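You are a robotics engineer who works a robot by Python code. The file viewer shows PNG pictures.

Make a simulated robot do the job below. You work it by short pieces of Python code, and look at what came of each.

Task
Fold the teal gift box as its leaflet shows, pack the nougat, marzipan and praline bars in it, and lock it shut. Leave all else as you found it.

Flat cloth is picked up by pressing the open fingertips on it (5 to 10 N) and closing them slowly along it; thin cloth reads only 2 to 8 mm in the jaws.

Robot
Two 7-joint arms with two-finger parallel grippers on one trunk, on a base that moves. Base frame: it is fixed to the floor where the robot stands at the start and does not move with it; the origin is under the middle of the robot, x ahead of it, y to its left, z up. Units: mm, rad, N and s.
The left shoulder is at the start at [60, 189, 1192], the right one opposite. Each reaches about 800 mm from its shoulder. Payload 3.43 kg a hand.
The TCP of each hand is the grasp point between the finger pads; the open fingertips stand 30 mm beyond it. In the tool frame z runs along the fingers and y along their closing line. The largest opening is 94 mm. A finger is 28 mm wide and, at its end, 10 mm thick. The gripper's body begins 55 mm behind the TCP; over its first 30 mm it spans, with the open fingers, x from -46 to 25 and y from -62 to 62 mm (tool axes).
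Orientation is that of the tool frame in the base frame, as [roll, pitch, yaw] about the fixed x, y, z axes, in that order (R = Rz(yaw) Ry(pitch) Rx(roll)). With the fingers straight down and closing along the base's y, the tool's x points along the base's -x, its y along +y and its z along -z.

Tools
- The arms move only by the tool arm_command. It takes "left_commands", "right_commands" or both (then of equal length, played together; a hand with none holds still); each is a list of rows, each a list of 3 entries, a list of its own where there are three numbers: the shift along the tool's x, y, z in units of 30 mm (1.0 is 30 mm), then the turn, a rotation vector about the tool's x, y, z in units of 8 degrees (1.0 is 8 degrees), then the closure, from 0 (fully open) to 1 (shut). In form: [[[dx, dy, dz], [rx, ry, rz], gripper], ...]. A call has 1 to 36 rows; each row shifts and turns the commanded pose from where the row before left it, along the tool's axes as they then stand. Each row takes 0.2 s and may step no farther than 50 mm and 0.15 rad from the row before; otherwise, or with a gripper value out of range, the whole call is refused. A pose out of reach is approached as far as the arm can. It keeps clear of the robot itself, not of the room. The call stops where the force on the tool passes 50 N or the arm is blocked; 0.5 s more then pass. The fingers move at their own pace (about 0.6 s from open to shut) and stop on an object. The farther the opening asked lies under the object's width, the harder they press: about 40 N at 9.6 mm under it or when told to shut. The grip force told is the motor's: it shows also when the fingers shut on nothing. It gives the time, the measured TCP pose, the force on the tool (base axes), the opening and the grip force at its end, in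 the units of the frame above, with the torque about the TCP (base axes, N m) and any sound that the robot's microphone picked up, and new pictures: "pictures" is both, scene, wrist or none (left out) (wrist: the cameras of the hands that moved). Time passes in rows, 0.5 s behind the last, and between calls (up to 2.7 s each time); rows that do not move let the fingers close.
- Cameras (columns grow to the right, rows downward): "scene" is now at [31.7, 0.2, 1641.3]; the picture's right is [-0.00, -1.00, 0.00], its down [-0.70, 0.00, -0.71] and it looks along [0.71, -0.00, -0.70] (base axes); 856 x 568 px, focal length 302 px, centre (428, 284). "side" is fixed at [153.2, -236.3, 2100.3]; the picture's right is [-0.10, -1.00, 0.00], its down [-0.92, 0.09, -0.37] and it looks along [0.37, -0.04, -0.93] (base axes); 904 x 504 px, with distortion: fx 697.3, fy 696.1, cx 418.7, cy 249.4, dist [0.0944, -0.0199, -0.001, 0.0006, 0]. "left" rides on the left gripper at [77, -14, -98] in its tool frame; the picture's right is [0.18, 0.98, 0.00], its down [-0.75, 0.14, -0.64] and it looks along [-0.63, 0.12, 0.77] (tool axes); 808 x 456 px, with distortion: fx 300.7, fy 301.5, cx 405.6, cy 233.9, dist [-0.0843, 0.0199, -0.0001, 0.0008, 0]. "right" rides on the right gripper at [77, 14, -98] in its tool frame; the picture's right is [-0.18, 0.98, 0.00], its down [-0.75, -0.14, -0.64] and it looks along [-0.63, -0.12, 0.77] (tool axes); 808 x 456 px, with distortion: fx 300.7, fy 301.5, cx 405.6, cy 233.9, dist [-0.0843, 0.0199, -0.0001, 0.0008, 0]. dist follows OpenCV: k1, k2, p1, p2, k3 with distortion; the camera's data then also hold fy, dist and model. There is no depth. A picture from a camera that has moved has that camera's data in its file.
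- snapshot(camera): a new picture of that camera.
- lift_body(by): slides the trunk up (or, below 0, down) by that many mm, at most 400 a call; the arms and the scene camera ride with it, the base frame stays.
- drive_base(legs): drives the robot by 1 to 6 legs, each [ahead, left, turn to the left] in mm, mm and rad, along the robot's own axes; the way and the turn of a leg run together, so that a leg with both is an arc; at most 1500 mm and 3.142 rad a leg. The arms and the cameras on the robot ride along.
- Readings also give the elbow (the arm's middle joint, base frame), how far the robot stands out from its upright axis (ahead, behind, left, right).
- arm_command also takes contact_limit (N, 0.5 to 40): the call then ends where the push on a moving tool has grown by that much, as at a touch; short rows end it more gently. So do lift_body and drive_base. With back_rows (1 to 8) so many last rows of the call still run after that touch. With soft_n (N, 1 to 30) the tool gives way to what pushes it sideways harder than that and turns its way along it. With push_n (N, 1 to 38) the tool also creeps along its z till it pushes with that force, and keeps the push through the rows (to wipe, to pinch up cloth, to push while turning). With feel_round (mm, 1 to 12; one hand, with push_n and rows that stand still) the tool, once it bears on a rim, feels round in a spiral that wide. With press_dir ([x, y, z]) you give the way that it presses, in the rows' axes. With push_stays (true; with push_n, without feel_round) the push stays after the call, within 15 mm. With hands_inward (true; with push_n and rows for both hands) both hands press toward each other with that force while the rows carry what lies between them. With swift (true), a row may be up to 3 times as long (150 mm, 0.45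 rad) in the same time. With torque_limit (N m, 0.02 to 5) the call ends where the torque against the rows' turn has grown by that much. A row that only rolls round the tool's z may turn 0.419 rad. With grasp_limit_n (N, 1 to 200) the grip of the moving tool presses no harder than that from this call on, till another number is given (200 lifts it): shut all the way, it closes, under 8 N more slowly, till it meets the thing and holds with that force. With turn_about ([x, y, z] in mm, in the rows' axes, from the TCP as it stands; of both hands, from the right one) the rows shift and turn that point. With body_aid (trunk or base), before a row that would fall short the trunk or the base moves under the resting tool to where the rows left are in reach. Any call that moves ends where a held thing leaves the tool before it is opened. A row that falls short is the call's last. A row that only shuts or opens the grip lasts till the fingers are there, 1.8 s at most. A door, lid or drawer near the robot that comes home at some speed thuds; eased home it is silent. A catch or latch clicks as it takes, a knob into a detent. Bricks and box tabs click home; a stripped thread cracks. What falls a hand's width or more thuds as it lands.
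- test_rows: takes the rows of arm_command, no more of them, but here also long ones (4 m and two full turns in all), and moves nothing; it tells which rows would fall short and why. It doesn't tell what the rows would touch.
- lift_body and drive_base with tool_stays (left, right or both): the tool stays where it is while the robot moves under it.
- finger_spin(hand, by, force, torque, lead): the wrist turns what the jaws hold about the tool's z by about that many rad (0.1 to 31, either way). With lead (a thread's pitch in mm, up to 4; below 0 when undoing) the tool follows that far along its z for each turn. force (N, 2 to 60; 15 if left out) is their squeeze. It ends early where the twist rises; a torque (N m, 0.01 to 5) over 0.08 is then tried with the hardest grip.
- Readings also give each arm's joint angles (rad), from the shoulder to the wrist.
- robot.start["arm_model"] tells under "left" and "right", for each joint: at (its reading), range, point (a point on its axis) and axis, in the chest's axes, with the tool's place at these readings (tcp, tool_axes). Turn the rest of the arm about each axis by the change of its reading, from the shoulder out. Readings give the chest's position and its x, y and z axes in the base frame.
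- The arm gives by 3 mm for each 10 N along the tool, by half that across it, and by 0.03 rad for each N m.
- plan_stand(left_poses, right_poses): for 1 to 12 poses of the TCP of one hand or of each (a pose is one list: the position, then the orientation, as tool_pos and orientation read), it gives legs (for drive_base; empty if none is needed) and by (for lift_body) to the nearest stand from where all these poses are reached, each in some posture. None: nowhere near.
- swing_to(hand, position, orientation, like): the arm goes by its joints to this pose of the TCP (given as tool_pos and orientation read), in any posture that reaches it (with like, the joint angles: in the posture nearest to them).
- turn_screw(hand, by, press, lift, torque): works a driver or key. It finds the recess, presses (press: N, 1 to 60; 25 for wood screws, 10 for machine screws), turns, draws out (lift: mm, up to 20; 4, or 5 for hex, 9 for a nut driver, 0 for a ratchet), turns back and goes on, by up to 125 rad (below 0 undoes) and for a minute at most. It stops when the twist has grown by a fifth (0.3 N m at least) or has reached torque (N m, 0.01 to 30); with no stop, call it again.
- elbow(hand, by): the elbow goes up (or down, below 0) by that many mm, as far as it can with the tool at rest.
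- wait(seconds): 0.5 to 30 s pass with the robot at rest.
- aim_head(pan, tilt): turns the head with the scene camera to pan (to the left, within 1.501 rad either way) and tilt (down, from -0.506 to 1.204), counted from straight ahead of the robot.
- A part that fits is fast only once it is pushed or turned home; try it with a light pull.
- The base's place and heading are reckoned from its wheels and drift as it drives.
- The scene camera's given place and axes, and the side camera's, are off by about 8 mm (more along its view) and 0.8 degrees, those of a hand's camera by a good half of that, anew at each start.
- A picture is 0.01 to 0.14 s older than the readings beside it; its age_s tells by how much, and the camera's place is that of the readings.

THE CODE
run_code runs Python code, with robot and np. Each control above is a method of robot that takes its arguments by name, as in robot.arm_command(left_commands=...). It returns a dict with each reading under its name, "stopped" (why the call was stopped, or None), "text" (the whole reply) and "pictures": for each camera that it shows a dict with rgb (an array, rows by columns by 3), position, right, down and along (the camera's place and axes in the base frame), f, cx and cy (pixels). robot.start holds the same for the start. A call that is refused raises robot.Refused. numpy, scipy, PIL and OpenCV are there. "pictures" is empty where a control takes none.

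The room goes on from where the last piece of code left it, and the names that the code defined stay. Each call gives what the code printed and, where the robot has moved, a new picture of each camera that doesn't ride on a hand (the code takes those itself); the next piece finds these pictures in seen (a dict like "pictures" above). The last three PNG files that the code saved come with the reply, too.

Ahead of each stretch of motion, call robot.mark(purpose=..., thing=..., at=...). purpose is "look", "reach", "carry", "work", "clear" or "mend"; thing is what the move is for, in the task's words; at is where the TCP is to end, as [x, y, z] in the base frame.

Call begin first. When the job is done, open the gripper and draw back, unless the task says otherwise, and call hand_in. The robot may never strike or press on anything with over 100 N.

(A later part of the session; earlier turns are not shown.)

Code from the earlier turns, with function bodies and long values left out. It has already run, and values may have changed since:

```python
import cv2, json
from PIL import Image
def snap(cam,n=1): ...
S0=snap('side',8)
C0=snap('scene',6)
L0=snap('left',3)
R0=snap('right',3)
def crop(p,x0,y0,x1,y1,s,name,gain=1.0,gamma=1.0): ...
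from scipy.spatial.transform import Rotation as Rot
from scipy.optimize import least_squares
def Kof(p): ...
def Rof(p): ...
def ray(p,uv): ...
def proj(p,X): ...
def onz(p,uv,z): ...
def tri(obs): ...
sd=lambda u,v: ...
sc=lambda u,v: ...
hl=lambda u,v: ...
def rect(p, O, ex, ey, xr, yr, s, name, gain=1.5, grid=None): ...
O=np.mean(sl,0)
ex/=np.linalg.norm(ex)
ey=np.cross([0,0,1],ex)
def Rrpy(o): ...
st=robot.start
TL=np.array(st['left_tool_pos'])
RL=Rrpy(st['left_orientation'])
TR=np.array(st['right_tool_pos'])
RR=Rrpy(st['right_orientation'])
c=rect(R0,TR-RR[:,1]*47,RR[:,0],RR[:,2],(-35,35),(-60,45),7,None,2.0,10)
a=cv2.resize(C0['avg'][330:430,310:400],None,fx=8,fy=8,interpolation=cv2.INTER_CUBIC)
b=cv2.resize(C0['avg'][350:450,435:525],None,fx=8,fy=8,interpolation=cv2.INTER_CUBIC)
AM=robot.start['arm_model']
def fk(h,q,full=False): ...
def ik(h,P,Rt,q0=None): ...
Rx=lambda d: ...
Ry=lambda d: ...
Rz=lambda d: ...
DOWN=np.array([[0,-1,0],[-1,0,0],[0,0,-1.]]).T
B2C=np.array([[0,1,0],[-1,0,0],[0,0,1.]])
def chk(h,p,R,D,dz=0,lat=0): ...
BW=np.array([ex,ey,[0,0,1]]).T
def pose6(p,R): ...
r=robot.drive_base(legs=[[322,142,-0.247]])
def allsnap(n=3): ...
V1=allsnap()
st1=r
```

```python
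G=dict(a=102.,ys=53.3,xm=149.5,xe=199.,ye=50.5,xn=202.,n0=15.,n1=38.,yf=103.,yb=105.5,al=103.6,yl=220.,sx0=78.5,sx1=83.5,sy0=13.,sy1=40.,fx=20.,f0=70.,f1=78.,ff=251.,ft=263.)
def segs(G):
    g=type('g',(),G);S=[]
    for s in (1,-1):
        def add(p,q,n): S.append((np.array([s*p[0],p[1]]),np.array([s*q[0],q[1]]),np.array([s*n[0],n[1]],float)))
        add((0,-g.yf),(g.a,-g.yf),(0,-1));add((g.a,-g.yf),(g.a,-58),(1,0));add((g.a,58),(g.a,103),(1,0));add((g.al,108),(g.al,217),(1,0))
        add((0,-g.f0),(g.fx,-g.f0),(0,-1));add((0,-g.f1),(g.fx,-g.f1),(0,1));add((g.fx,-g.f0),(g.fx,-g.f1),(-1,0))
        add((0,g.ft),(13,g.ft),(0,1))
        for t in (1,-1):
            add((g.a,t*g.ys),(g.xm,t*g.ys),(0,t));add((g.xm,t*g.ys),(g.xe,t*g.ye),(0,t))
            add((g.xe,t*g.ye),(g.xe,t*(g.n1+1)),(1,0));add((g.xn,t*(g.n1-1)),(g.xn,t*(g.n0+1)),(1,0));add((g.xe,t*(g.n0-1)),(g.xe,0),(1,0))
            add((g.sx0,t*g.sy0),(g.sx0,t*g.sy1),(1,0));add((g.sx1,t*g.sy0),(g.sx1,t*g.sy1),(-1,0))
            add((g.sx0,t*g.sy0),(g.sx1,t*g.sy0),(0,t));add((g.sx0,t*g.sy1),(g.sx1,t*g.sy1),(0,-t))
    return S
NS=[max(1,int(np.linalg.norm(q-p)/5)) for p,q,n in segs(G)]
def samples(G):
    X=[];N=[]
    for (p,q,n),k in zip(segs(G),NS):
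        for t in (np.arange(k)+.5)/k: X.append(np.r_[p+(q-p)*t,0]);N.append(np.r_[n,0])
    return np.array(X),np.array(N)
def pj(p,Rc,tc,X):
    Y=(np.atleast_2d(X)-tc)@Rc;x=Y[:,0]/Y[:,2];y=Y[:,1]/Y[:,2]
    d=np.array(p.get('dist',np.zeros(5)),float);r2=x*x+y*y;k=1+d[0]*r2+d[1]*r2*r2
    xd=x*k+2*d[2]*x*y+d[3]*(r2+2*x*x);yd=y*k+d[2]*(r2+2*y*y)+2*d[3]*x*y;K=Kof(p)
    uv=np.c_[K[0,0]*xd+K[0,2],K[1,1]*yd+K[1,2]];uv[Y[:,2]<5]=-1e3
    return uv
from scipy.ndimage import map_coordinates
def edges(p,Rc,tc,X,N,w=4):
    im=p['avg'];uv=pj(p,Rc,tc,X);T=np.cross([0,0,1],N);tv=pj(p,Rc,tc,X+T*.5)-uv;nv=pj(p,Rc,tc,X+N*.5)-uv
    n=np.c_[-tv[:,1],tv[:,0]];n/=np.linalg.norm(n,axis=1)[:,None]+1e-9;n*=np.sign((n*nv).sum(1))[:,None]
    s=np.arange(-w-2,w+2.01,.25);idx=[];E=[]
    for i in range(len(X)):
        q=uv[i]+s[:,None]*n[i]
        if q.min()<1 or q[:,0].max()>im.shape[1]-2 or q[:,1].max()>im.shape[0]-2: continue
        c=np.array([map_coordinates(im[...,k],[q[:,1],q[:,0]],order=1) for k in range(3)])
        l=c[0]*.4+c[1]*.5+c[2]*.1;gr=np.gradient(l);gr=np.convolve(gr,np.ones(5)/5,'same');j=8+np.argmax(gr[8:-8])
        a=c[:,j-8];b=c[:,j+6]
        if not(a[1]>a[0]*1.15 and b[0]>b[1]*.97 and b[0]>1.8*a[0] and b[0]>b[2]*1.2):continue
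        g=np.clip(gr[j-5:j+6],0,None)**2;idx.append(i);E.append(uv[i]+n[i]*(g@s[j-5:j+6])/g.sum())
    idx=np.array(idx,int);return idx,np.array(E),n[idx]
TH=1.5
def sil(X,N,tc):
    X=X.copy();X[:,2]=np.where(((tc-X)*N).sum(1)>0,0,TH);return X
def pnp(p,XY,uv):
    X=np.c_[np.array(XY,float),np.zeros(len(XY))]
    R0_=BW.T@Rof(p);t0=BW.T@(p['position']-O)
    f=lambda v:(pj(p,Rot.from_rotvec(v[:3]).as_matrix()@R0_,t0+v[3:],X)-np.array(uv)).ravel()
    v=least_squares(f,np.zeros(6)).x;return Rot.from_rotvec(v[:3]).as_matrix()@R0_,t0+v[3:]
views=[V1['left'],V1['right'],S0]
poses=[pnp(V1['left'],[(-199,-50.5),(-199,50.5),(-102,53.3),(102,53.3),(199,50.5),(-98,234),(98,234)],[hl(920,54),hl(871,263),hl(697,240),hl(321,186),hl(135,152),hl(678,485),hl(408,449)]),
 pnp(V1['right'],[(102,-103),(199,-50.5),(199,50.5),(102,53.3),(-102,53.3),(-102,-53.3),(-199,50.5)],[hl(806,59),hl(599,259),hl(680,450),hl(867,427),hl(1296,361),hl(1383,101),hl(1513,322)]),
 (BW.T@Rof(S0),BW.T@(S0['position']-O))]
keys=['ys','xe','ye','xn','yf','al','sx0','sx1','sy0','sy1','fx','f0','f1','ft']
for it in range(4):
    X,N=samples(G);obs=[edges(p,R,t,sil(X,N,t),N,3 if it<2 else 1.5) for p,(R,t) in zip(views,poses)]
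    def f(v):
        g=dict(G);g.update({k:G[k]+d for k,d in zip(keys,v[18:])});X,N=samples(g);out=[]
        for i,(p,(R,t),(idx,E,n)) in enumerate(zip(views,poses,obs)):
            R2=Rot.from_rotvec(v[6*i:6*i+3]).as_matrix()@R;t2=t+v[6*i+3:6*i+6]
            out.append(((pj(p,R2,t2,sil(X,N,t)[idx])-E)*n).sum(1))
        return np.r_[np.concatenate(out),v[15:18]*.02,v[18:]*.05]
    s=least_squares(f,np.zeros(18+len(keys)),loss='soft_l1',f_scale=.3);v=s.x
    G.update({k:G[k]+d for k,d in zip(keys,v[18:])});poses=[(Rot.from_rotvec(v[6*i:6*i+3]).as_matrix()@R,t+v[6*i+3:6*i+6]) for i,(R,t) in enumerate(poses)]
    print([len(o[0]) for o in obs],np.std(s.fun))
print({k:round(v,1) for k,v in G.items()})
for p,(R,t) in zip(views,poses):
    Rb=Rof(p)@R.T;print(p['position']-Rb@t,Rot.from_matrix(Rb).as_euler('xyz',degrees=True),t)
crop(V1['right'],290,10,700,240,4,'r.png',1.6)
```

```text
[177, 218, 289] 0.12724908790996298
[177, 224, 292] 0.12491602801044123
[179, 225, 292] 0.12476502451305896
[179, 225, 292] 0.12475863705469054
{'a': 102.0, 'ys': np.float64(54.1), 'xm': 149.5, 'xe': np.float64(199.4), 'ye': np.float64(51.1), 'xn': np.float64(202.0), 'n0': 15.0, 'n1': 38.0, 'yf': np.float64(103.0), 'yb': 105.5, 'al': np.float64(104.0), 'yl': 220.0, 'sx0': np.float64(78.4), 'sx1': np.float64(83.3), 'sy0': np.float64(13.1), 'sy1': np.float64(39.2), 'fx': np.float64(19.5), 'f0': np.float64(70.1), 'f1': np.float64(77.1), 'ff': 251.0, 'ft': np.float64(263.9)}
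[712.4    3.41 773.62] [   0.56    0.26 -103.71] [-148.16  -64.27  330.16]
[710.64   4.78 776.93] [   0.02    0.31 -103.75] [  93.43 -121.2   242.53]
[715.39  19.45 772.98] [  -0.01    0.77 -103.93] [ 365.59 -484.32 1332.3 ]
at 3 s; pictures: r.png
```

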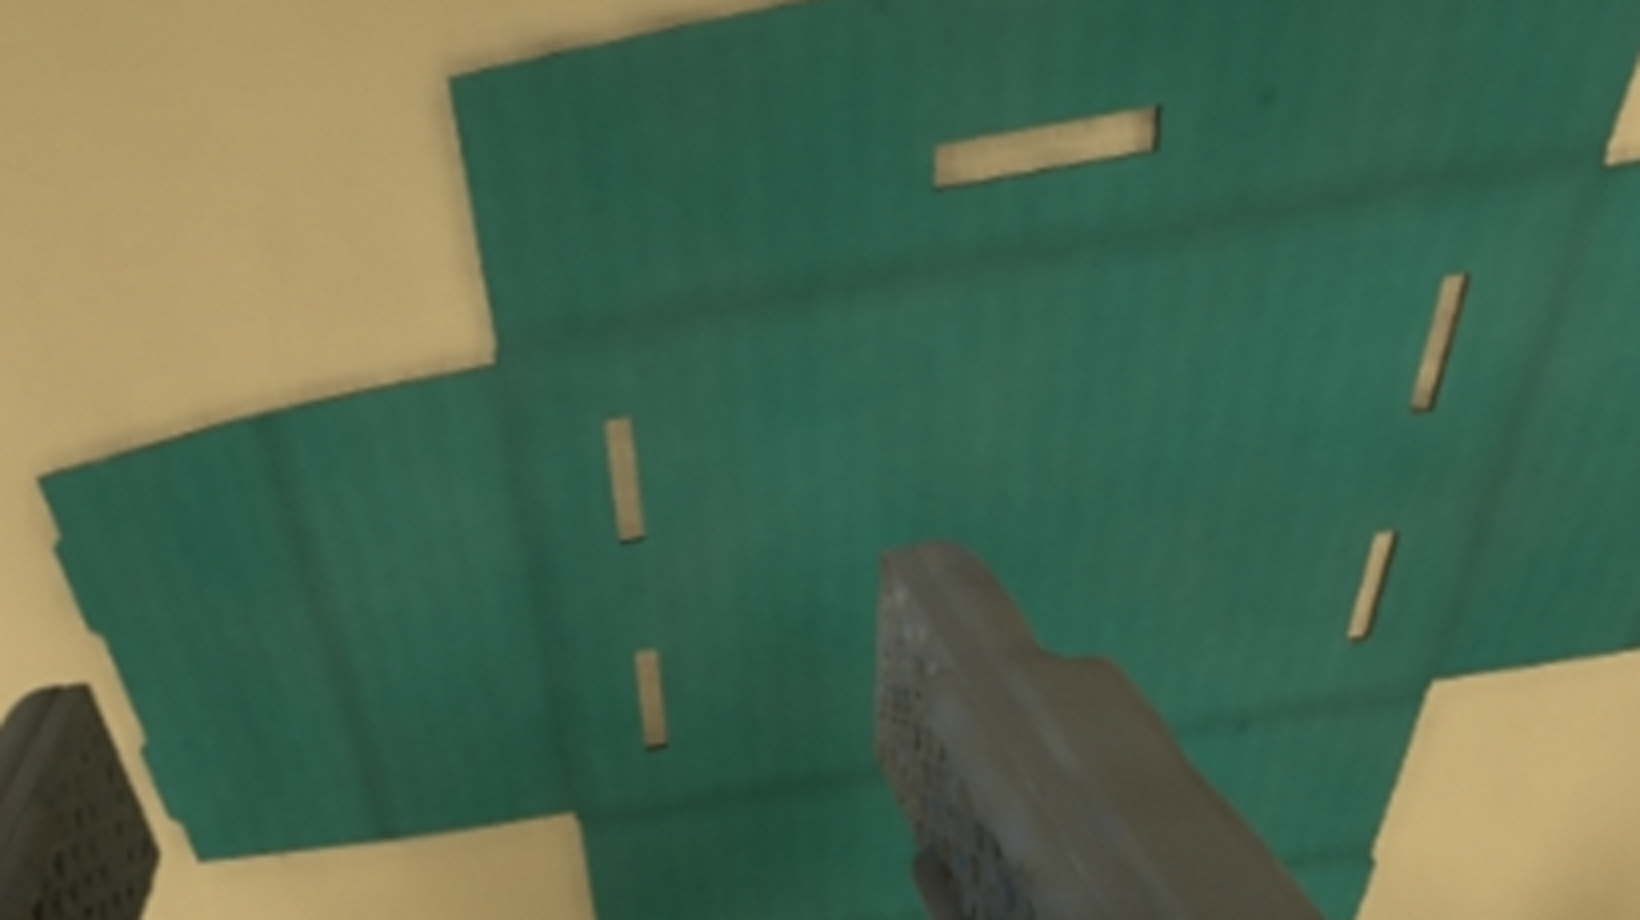

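```python
O=np.array([711.5,4.1,776.]);BW=Rz(-103.73)
def cam_in_tool(p,st,h):
    T=np.array(st[h+'_tool_pos']);R=Rrpy(st[h+'_orientation']);return R.T@Rof(p),R.T@(p['position']-T)
for h in('left','right'): print(h,cam_in_tool(V1[h],st1,h)[1],Rot.from_matrix(cam_in_tool(V1[h],st1,h)[0]).as_euler('xyz',degrees=True),Rot.from_matrix(cam_in_tool({'left':L0,'right':R0}[h],st,h)[0]).as_euler('xyz',degrees=True))
NOM={h:(Rot.from_matrix([cam_in_tool(V1[h],st1,h)[0],cam_in_tool({'left':L0,'right':R0}[h],st,h)[0]]).mean().as_matrix(),np.array([77,s*14,-98.])) for h,s in(('left',-1),('right',1))}
FO={'left':[(627,298),(630,400),(1025,369),(986,455),(486,618),(665,641),(1067,683),(1206,695)],'right':[(623,363),(661,448),(1021,295),(1019,395),(461,682),(602,671),(1005,633),(1185,610)]}
def fres(HE,w):
    hw,sx,sz,s1,s2=w;X=np.array([(hw,-47,30),(-hw,-47,30),(hw,47,30),(-hw,47,30),(sx,-s2,sz),(sx,-s1,sz),(sx,s1,sz),(sx,s2,sz)],float)
    return np.concatenate([(pj(V1[h],*HE[h],X)-np.array([hl(*u) for u in FO[h]])).ravel() for h in HE])
def mkHE(v): return {h:(Rot.from_rotvec(v[6*i:6*i+3]).as_matrix()@NOM[h][0],NOM[h][1]+v[6*i+3:6*i+6]) for i,h in enumerate(('left','right'))}
f=lambda v:np.r_[fres(mkHE(v),v[12:])/.7,v[0:3]/.005,v[6:9]/.005,v[3:6]/3,v[9:12]/3]
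s=least_squares(f,np.r_[np.zeros(12),13.5,20,-58,24,42]);HE=mkHE(s.x);print(s.x,np.degrees(s.x[[0,1,2,6,7,8]]),fres(HE,s.x[12:]))
robot.mark(purpose='reach',thing='teal gift box',at=[758,158,897])
r=robot.lift_body(by=-110,tool_stays='right');print(r['text']);last=r
V2=allsnap();st2=r
crop(V2['left'],0,0,808,456,2,'l.png',1.2)
```

```text
left [ 75.34 -15.09 -96.47] [-39.9   -0.11  79.5 ] [-39.84  -0.08  79.37]
right [ 76.18  12.78 -98.74] [-39.85  -0.02 100.7 ] [-39.8    0.14 100.5 ]
[  0.     0.    -0.    -1.13  -2.13   2.32   0.01  -0.    -0.    -0.74  -2.09   1.65  13.48  23.79 -61.73  21.25  38.69] [ 0.23  0.07 -0.    0.4  -0.08 -0.02] [ 0.66  0.74 -0.72 -0.35  0.17 -0.41 -0.33 -0.22 -0.18 -0.09  0.26  0.08 -0.04  0.12 -0.02 -0.04  0.06 -0.54 -0.2   0.29  0.23  0.16 -0.29  0.26  0.29  0.3
 -0.25  0.38 -0.01 -0.57  0.01 -0.09]
time: 5.3
left_tool_pos: [758.0, 157.1, 897.5]
left_orientation: [3.14, -0.001, 2.889]
left_force: [-0.7, 0.1, -0.4]
left_wrist_torque: [-0.01, -0.01, 0.03]
left_gripper_width: 94.1
left_grasp_force: 0.0
left_joint angles: [-0.098, 0.278, 0.456, 1.962, 0.002, 0.449, 0.096]
left_elbow: [618.2, 206.5, 1331.5]
right_tool_pos: [641.7, -89.7, 919.7]
right_orientation: [-3.14, -0.001, 2.891]
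right_force: [0.0, 0.7, -0.3]
right_wrist_torque: [-0.04, -0.02, 0.02]
right_gripper_width: 93.8
right_grasp_force: 0.2
right_joint angles: [-0.278, 0.129, 0.445, 2.129, 0.0, 0.44, 0.278]
right_elbow: [495.1, -94.2, 1356.4]
trunk travel left (down, up): [-654.0, 336.0]
robot x, y, heading: [345.6, 102.7, -0.253]
stands out: [429.0, 250.0, 261.0, 270.0]
chest position: [349.3, 100.4, 1084.6]
chest axes: [[0.9684, -0.2496, -0.0013], [0.2496, 0.9684, -0.0001], [0.0013, -0.0002, 1.0]]
head pan, tilt: [0.0, 0.773]
at 5 s; pictures: scene, side, l.png
```

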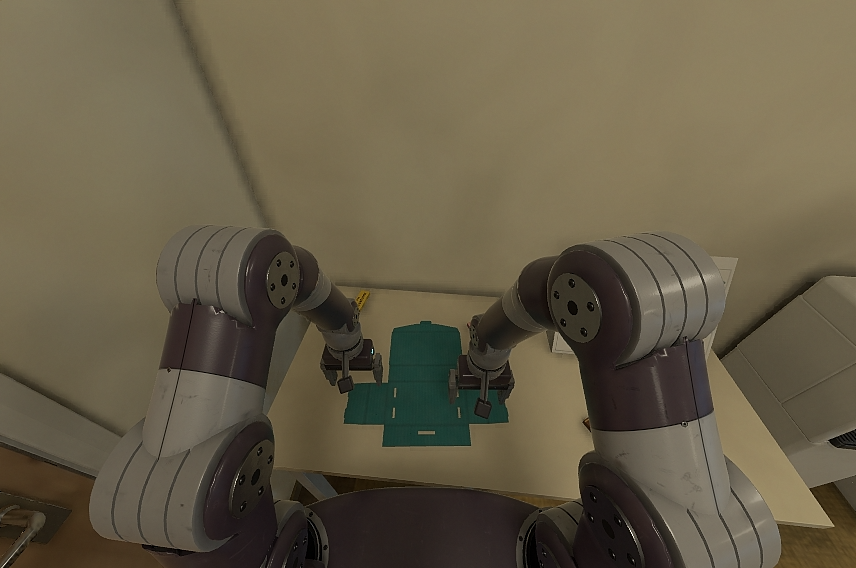

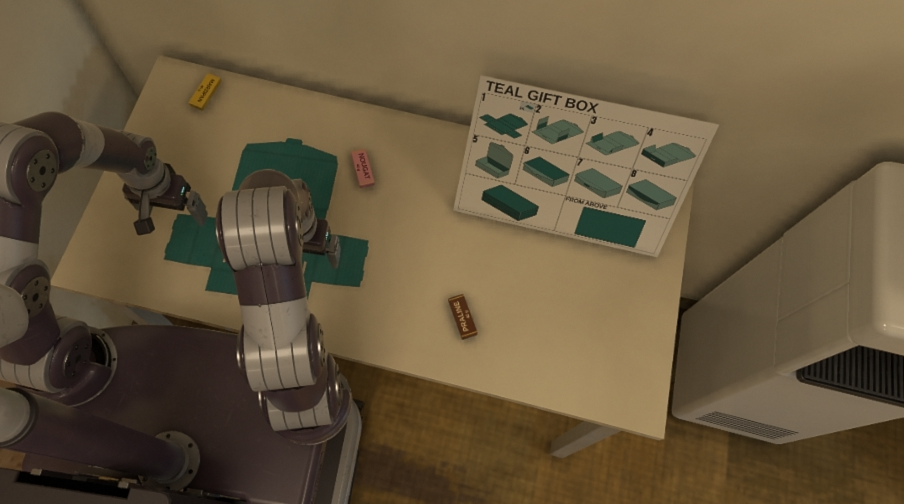

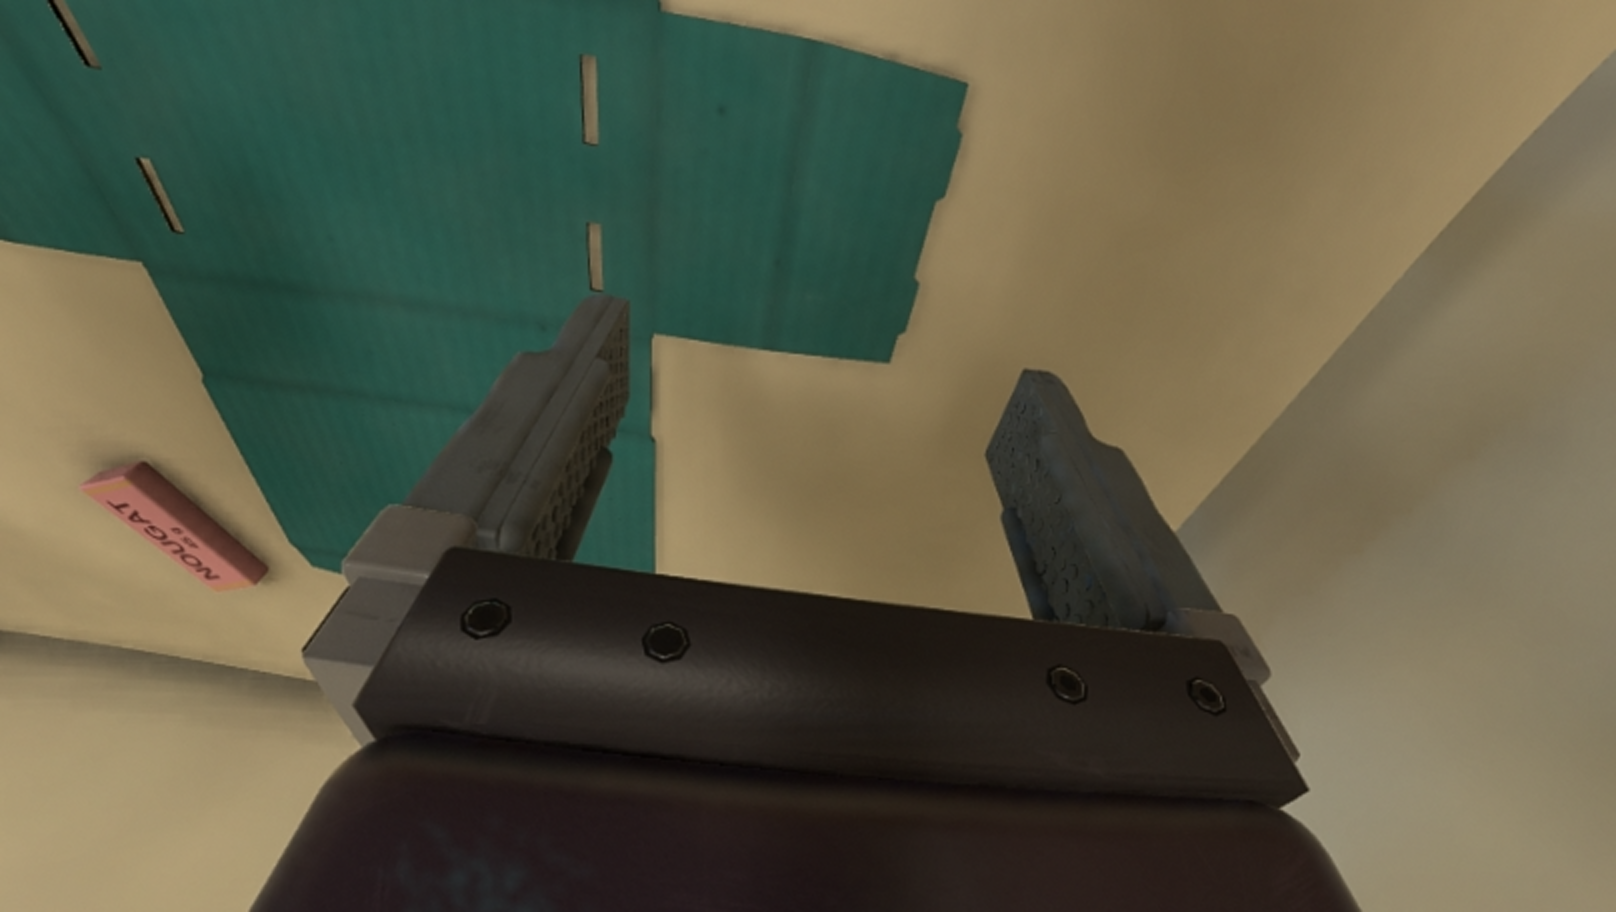

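```python
def toolB(st,h): return BW.T@(np.array(st[h+'_tool_pos'])-O),BW.T@Rrpy(st[h+'_orientation'])
def camB(st,h):
    t,R=toolB(st,h);return R@HE[h][0],t+R@HE[h][1]
def fitcam(p,R,t,sel=None,ws=(7,4,2,1.5)):
    X,N=samples(G)
    if sel is not None: m=sel(X);X=X[m];N=N[m]
    for w in ws:
        idx,E,n=edges(p,R,t,sil(X,N,t),N,w)
        f=lambda v:((pj(p,Rot.from_rotvec(v[:3]).as_matrix()@R,t+v[3:],sil(X,N,t)[idx])-E)*n).sum(1)
        s=least_squares(f,np.zeros(6),loss='soft_l1',f_scale=.3);R=Rot.from_rotvec(s.x[:3]).as_matrix()@R;t=t+s.x[3:]
    return R,t,len(idx),np.std(s.fun)
for V,s_ in((V1,st1),(V2,st2)):
    for h in('left','right'):
        R0_,t0=camB(s_,h);R,t,n,e=fitcam(V[h],R0_,t0);Rb=R0_@R.T
        print(h,n,round(e,2),'cam diff',t0-t,'t',t,'origin',t0-Rb@t,Rot.from_matrix(Rb).as_euler('xyz',degrees=True))
SIDE=poses[2]
_=rect(dict(V2['left'],position=fitcam(V2['left'],*camB(st2,'left'))[1],**dict(zip(('right','down','along'),fitcam(V2['left'],*camB(st2,'left'))[0].T))),np.array([0,0,1.5]),np.array([1,0,0]),np.array([0,1,0]),(-215,-40),(-65,115),6,'rect.png',2.2,10)
```

```text
left 179 0.14 cam diff [ 3.   -2.78 -3.15] t [-148.16  -64.27  330.16] origin [ 2.67  0.06 -2.74] [0.45 0.04 0.08]
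right 225 0.12 cam diff [ 1.66 -1.22 -2.02] t [  93.43 -121.2   242.53] origin [ 1.46 -1.01 -1.84] [ 0.09 -0.    0.11]
left 157 0.15 cam diff [ 3.89 -2.3  -2.42] t [-148.26  -64.82  219.64] origin [ 3.07 -0.76 -2.51] [0.33 0.18 0.11]
right 226 0.13 cam diff [ 1.46 -0.47 -2.94] t [  93.33 -121.1   243.04] origin [ 1.29 -0.35 -2.81] [ 0.07 -0.01  0.1 ]
at 5 s; pictures: rect.png
```

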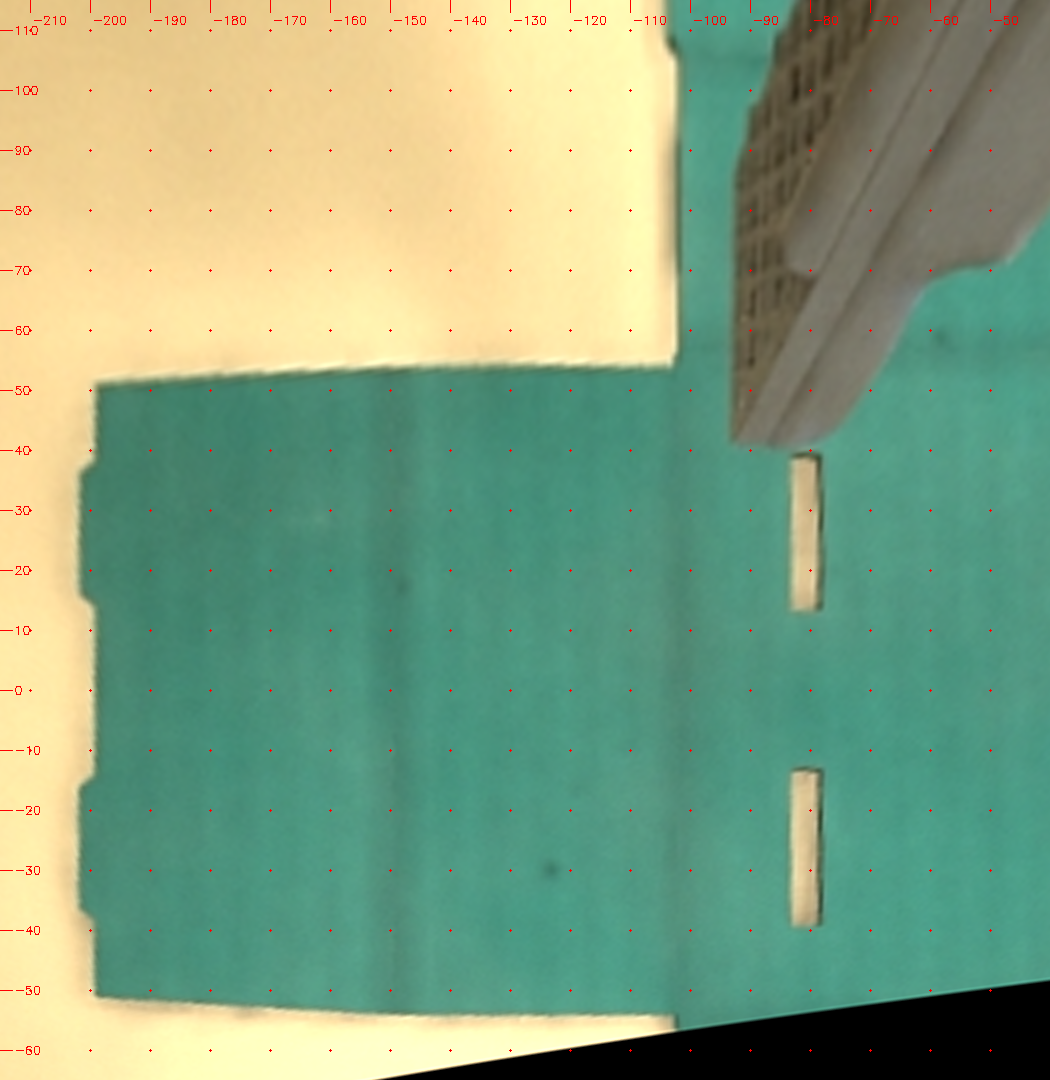

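```python
O=O+BW@np.array([2.1,-.6,-2.0]);BW=Rz(-103.63)
from scipy.spatial.transform import Slerp
from scipy.ndimage import gaussian_filter1d
CMD={h:[*toolB(last,h),94.] for h in('left','right')}
def dense(start,wps,smooth):
    P=[np.array(start[0],float)]+[np.array(w[0],float) for w in wps];Rs=Rot.from_matrix([start[1]]+[w[1] for w in wps]);W=[start[2]]+[w[2] for w in wps]
    d=[max(np.linalg.norm(P[i+1]-P[i]),280*(Rs[i].inv()*Rs[i+1]).magnitude(),abs(W[i+1]-W[i])*.5,1e-3) for i in range(len(wps))]
    s=np.r_[0,np.cumsum(d)];u=np.linspace(0,s[-1],400)
    Pd=np.array([np.interp(u,s,np.array(P)[:,k]) for k in range(3)]).T
    if smooth and len(wps)>1:
        ext=np.r_[2*Pd[0]-Pd[:0:-1],Pd,2*Pd[-1]-Pd[-2::-1]];Pd=gaussian_filter1d(ext,min(smooth/(u[1]),90),axis=0)[399:799]
    return dict(L=s[-1],f=lambda x:(np.array([np.interp(x*s[-1],u,Pd[:,k]) for k in range(3)]),Slerp(s,Rs)(min(x*s[-1],s[-1])).as_matrix(),float(np.interp(x*s[-1],s,W))))
def torows(start,seq):
    rows=[];p,R=start[0],start[1]
    for q,Q,w in seq:
        rows.append([list(map(float,R.T@(q-p)/30)),list(map(float,np.degrees(Rot.from_matrix(R.T@Q).as_rotvec())/8)),float(np.clip(1-w/94,0,1))]);p,R=q,Q
    return rows
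def plan(left=None,right=None,step=35,smooth=12,n=None):
    D={h:dense(CMD[h],w,smooth) for h,w in(('left',left),('right',right)) if w}
    L=max(d['L'] for d in D.values());n=n or max(1,int(np.ceil(L/step))+(1 if L>step else 0))
    v=np.ones(n)
    if n>2: v[0]=v[-1]=.5
    x=np.cumsum(v)/v.sum()
    return {h:[d['f'](t) for t in x] for h,d in D.items()}
def show(r,hs=('left','right')):
    for h in hs:
        t,R=toolB(r,h)
        print(h,'pos',t,'err',t-CMD[h][0],'rot',np.degrees(Rot.from_matrix(R@DOWN.T).as_rotvec()),'F',BW.T@np.array(r[h+'_force']),'M',BW.T@np.array(r[h+'_wrist_torque']),'w',r[h+'_gripper_width'],r[h+'_grasp_force'])
    known=set(robot.start.keys())
    print('t',r['time'],'stopped',r['stopped'],{k:v for k,v in r.items() if k not in known},[l for l in r['text'].split('\n') if l.split(':')[0] not in r])
def run(seqs,quiet=False,**kw):
    global last
    r=robot.arm_command(**{h+'_commands':torows(CMD[h],s) for h,s in seqs.items()},**kw);last=r
    for h,s in seqs.items():
        CMD[h]=list(s[-1])
    if not quiet: show(r)
    if r['stopped'] or 'push_n' in kw or 'soft_n' in kw:
        for h in seqs: CMD[h][:2]=toolB(r,h)
    return r
def test(seqs):
    print(robot.test_rows(**{h+'_commands':torows(CMD[h],s) for h,s in seqs.items()})['text'])
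def go(left=None,right=None,step=35,smooth=12,n=None,**kw): return run(plan(left,right,step,smooth,n),**kw)
def at(pt,R,w,tp=(0,0,30)): return (np.array(pt,float)-R@np.array(tp,float),R,w)
Rw=Ry(2)@DOWN
sq=plan(left=[at((-78,-22,35),DOWN,40),at((-75,-22,7),DOWN,40)],right=[at((206,-24,35),Rw,94,(0,-47,30)),at((207,-22,6),Rw,94,(0,-47,30))],step=28)
test(sq)
def mark(purpose,thing,p): robot.mark(purpose=purpose,thing=thing,at=[float(round(x,1)) for x in O+BW@np.array(p,float)])
mark('reach','teal gift box',sq['right'][-1][0])
r=run(sq)
def look(hs=('left','right'),n=3,g=1.5):
    global V
    V={h:snap(h,n) for h in hs}
    for h in hs: crop(V[h],0,0,808,340,2,h+'.png',g)
look()
for h in('left','right'):
    R0_,t0=camB(r,h);R,t,n,e=fitcam(V[h],R0_,t0);Rb=R0_@R.T;Rt=R@HE[h][0].T
    print(h,n,round(e,2),'tcp by cam',t-Rt@HE[h][1],'origin',t0-Rb@t,Rot.from_matrix(Rb).as_euler('xyz',degrees=True))
```

```text
every row is in reach
left pos [-73.81 -22.34  36.8 ] err [ 1.19 -0.34 -0.2 ] rot [-0.11 -0.03  0.13] F [-0.87 -0.21  2.4 ] M [0.01 0.06 0.  ] w 40.1 0.1
right pos [162.17 -23.36  39.  ] err [ 1.1  -1.36  1.38] rot [-0.11  1.92 -0.27] F [-0.25 -0.68  0.  ] M [0.01 0.   0.01] w 93.8 0.0
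t 7.6 stopped None {"left joints allow a turn about the tool's z of": [3.316, -2.618], "right joints allow a turn about the tool's z of": [3.665, -2.967]} []
left 132 0.23 tcp by cam [-75.23 -20.62  36.24] origin [ 1.42 -1.69  0.57] [ 0.16  0.04 -0.05]
right 101 0.12 tcp by cam [162.74 -22.66  38.02] origin [-0.51 -0.31  0.98] [ 0.11 -0.01 -0.11]
at 8 s; pictures: scene, side, left.png, right.png
```

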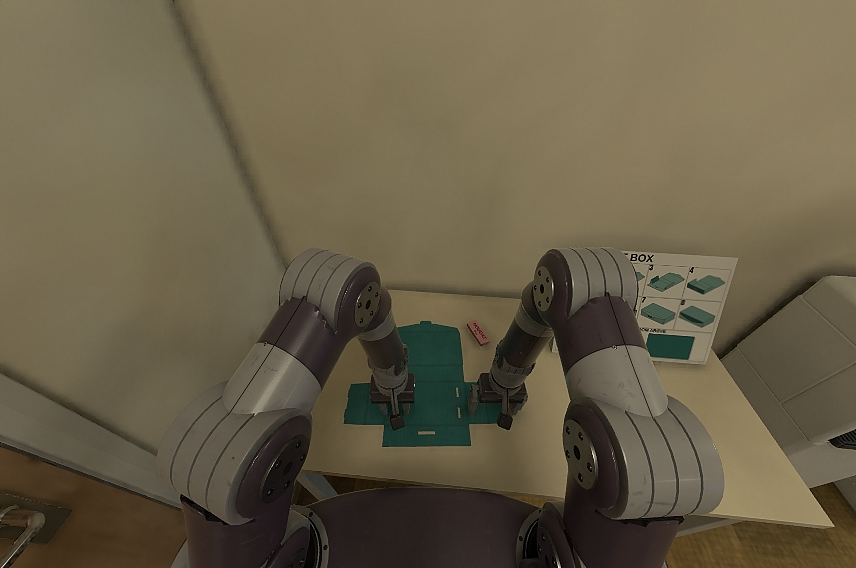

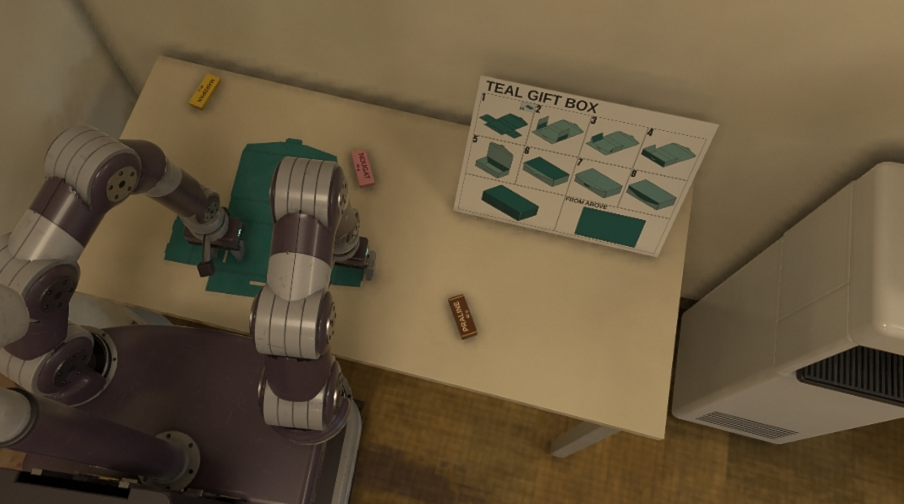

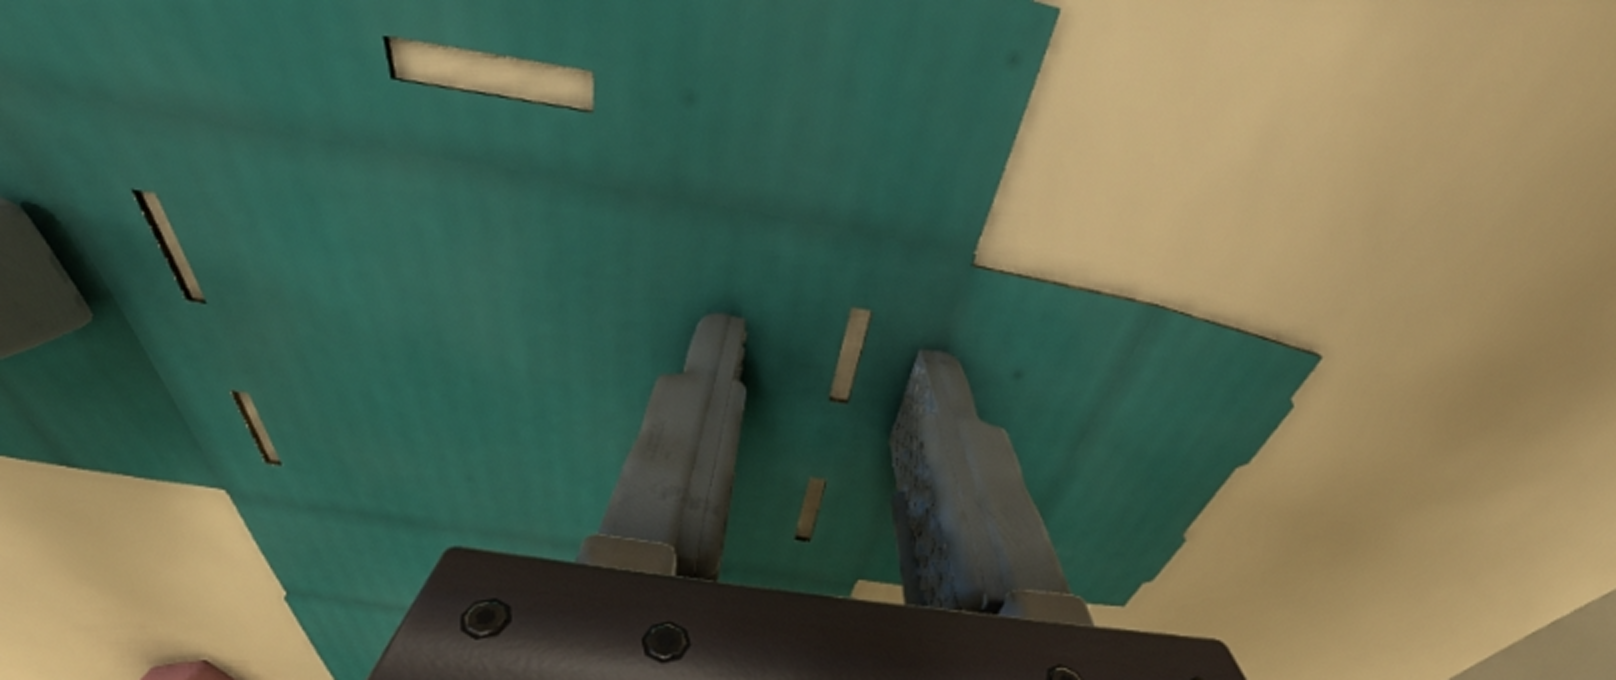

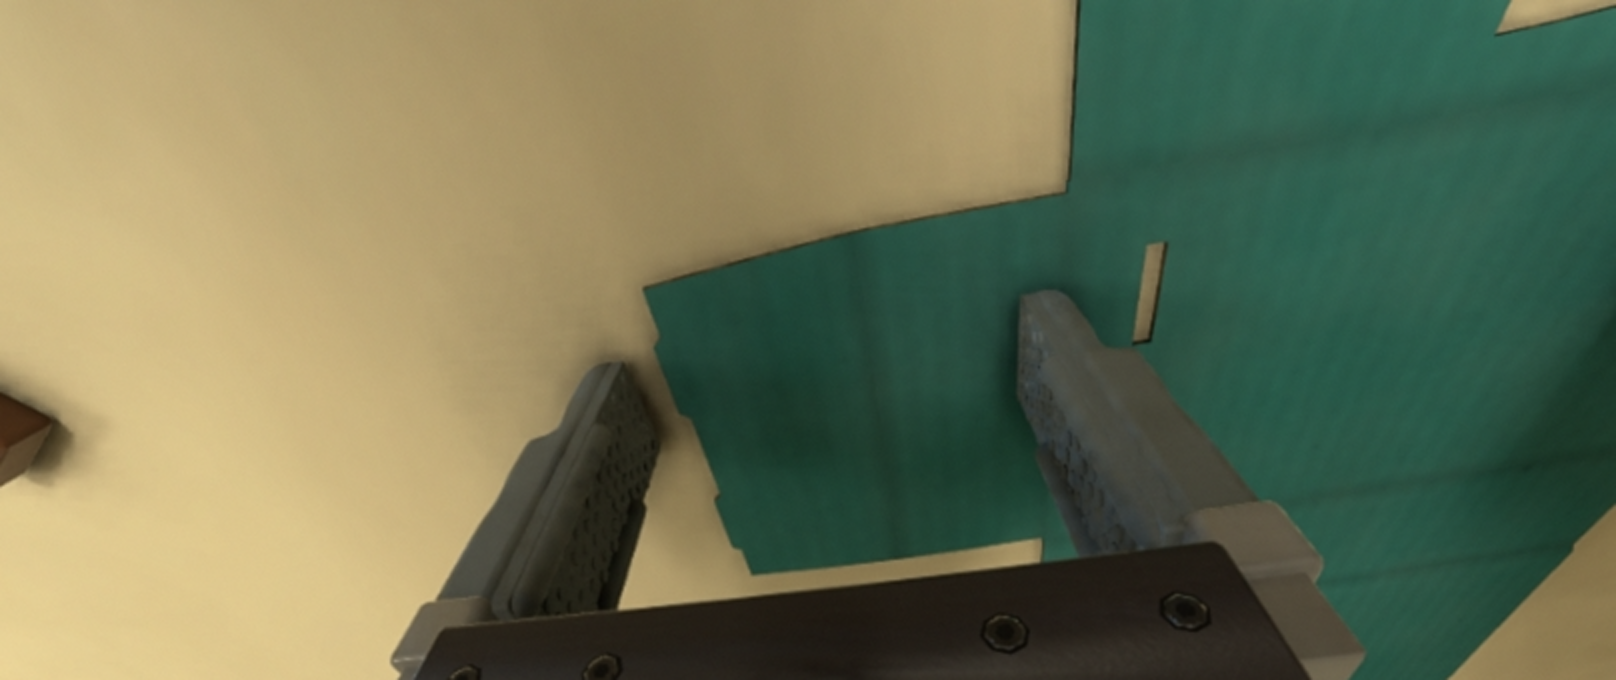

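```python
def still(h,n): return {h:[tuple(CMD[h])]*n}
def rel(h,d,R=None,w=None): return (CMD[h][0]+np.array(d,float),CMD[h][1] if R is None else R,CMD[h][2] if w is None else w)
def bycam(h,sel=None,r=None):
    R0_,t0=camB(r or last,h);R,t,n,e=fitcam(V[h],R0_,t0,sel);Rb=R0_@R.T;Rt=R@HE[h][0].T
    print(h,n,round(e,2),'tcp by cam',t-Rt@HE[h][1],'origin',t0-Rb@t,Rot.from_matrix(Rb).as_euler('xyz',degrees=True));return R,t
mark('work','teal gift box',(-75,-22,31))
r=run(still('left',4),push_n=12,push_stays=True)
Rw=Ry(1.5)@DOWN
mark('reach','side wall of the teal gift box',(158,-22,31))
r=go(right=[at((205,-22,-4),Rw,94,(0,-47,30))],n=7,contact_limit=2.5)
look();bycam('left');bycam('right')
```

```text
left pos [-73.79 -22.44  36.7 ] err [ 1.21 -0.44 -0.3 ] rot [ 0.   -0.03  0.13] F [-1.71 -1.03 11.4 ] M [-0.01  0.09 -0.01] w 40.1 0.1
right pos [162.1  -23.48  38.9 ] err [ 1.03 -1.48  1.28] rot [-0.11  1.92 -0.27] F [-0.03 -0.32  0.1 ] M [-0.04  0.01  0.  ] w 93.8 0.0
t 8.6 stopped None {'left_mean force': [0.26, 2.13, 10.53], 'left_still pressing with': 12, 'right_mean force': [0.02, -0.27, -0.25], "left joints allow a turn about the tool's z of": [3.316, -2.618]} []
left pos [-73.79 -22.44  36.7 ] err [0. 0. 0.] rot [ 0.   -0.03  0.13] F [-2.  -1.1 11.5] M [-0.04  0.07 -0.01] w 40.1 0.1
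right pos [161.56 -23.82  37.6 ] err [ 2.76 -1.82 10.38] rot [-0.11  1.92 -0.27] F [ 0.29 -0.34 -0.1 ] M [-0.01  0.01 -0.01] w 93.8 0.0
t 9.9 stopped stopped in row 4 (right hand): the force on the tool changed by as much as was asked; the commanded pose now lies on the row's line, as far along as the tool got {'left_still pressing with': 12, "right joints allow a turn about the tool's z of": [3.665, -2.967], 'stopped in row 4 (right hand)': "the force on the tool changed by as much as was asked; the commanded pose now lies on the row's line, as far along as the tool got"} []
left 133 0.24 tcp by cam [-75.21 -20.64  36.17] origin [ 1.44 -1.71  0.61] [ 0.25  0.01 -0.05]
right 101 0.12 tcp by cam [162.54 -22.9   36.67] origin [-0.93 -0.51  0.98] [ 0.11  0.   -0.12]
at 10 s; pictures: scene, side, left.png, right.png
```

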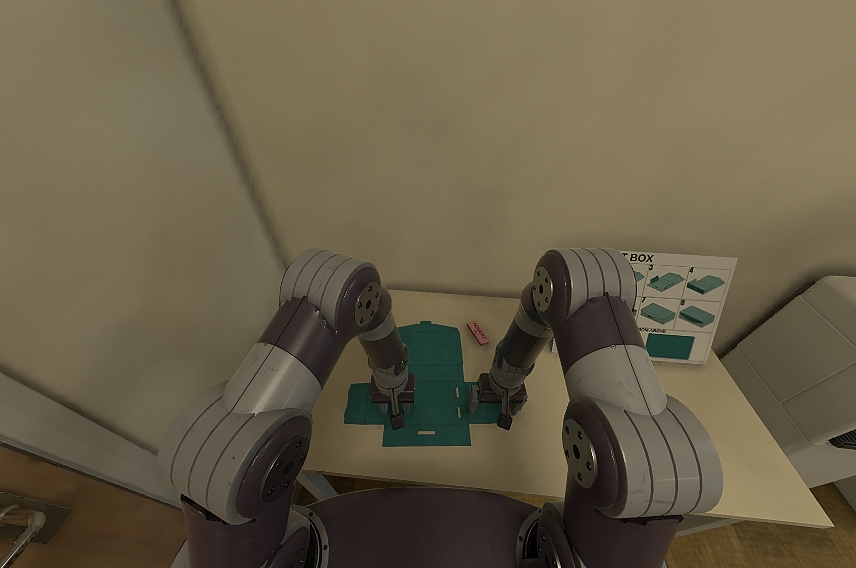

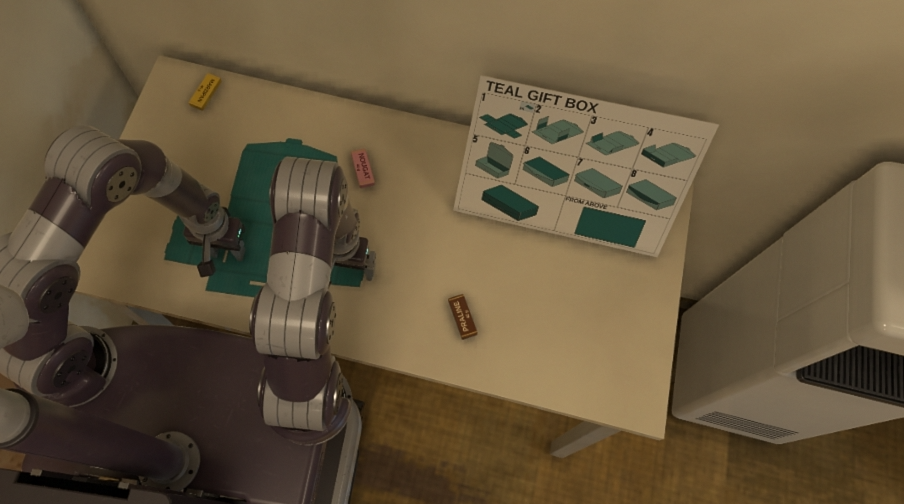

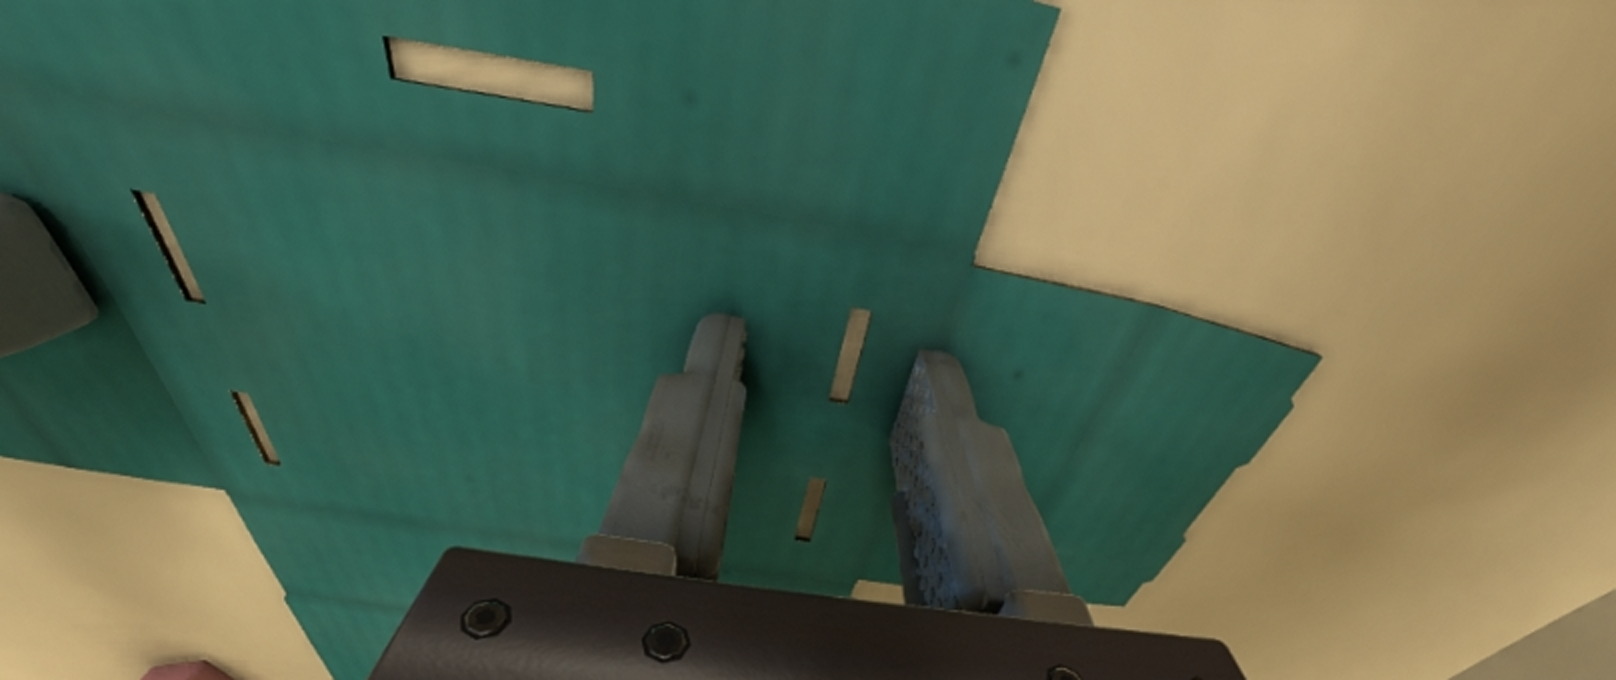

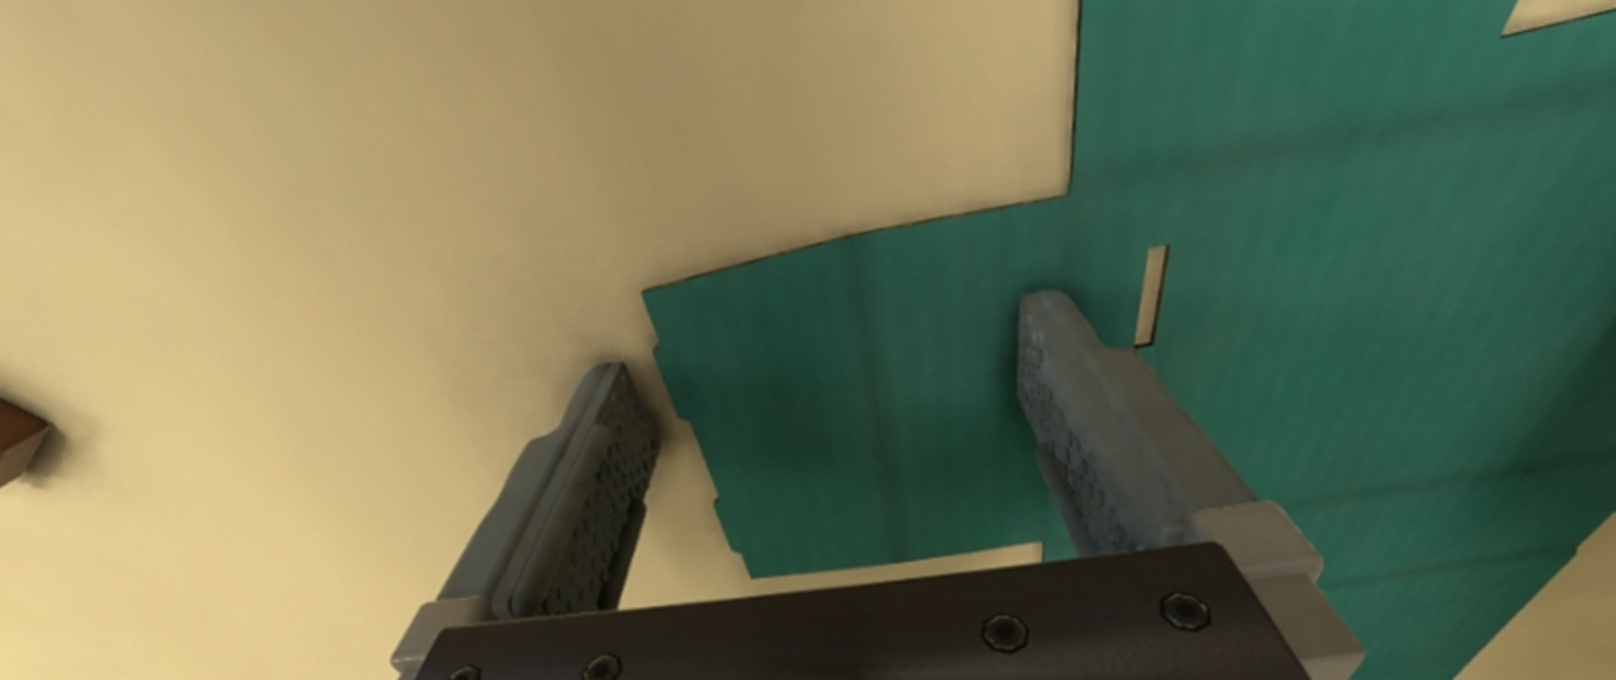

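```python
TH=1.2
def fres(HE,w):
    py,sx,sz,s1,s2=w;hw=14.;X=np.array([(hw,-py,30),(-hw,-py,30),(hw,py,30),(-hw,py,30),(sx,-s2,sz),(sx,-s1,sz),(sx,s1,sz),(sx,s2,sz)],float)
    return np.concatenate([(pj(V1[h],*HE[h],X)-np.array([hl(*u) for u in FO[h]])).ravel() for h in HE])
CL=bycam('left');CR=bycam('right')
f=lambda v:np.r_[fres(mkHE(v),v[12:])/.7,v[0:3]/.005,v[6:9]/.005,v[3:6]/3,v[9:12]/3]
s=least_squares(f,np.r_[np.zeros(12),48,20,-58,24,42]);HE=mkHE(s.x);print(s.x,np.degrees(s.x[[0,1,2,6,7,8]]))
O[2]=779.6
for h in CMD: CMD[h][:2]=toolB(last,h)
bycam('left');bycam('right')
def withpose(p,R,t): return dict(p,position=t,right=R[:,0],down=R[:,1],along=R[:,2])
pl=withpose(V['left'],*CL);pr=withpose(V['right'],*CR)
print(tri([(pl,hl(22,197)),(pr,hl(1055,291))]))
for uv in [(623,363),(661,448),(1021,295),(1019,395)]: print(onz(pr,hl(*uv),0.3),onz(pr,hl(*uv),3.5))
crop(V['right'],280,130,400,300,7,'r.png',1.6)
```

```text
left 134 0.28 tcp by cam [-75.2  -20.58  35.89] origin [ 1.43 -1.75  0.9 ] [ 0.27  0.   -0.04]
right 101 0.17 tcp by cam [162.5  -22.82  36.46] origin [-0.88 -0.53  1.18] [ 0.17 -0.01 -0.13]
[  0.     0.    -0.     1.23  -2.62  -1.41   0.01  -0.    -0.     1.63  -1.73  -2.11  48.44  24.56 -64.47  21.9   39.87] [ 0.23  0.05 -0.    0.4  -0.1  -0.02]
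left 134 0.28 tcp by cam [-75.69 -18.28  32.11] origin [ 1.92 -4.04 -0.92] [ 0.3   0.01 -0.04]
right 101 0.17 tcp by cam [162.74 -20.51  32.64] origin [-1.13 -2.83 -0.6 ] [ 0.2  -0.01 -0.13]
(array([105.28, -33.91,   3.59]), [0.2, 0.2])
[210.56 -34.04   0.3 ] [209.19 -35.59   3.5 ]
[210.24  -6.65   0.3 ] [208.88  -8.86   3.5 ]
[112.15 -32.53   0.3 ] [113.15 -34.12   3.5 ]
[112.    -4.03   0.3 ] [113.   -6.3   3.5]
at 10 s; pictures: r.png
```

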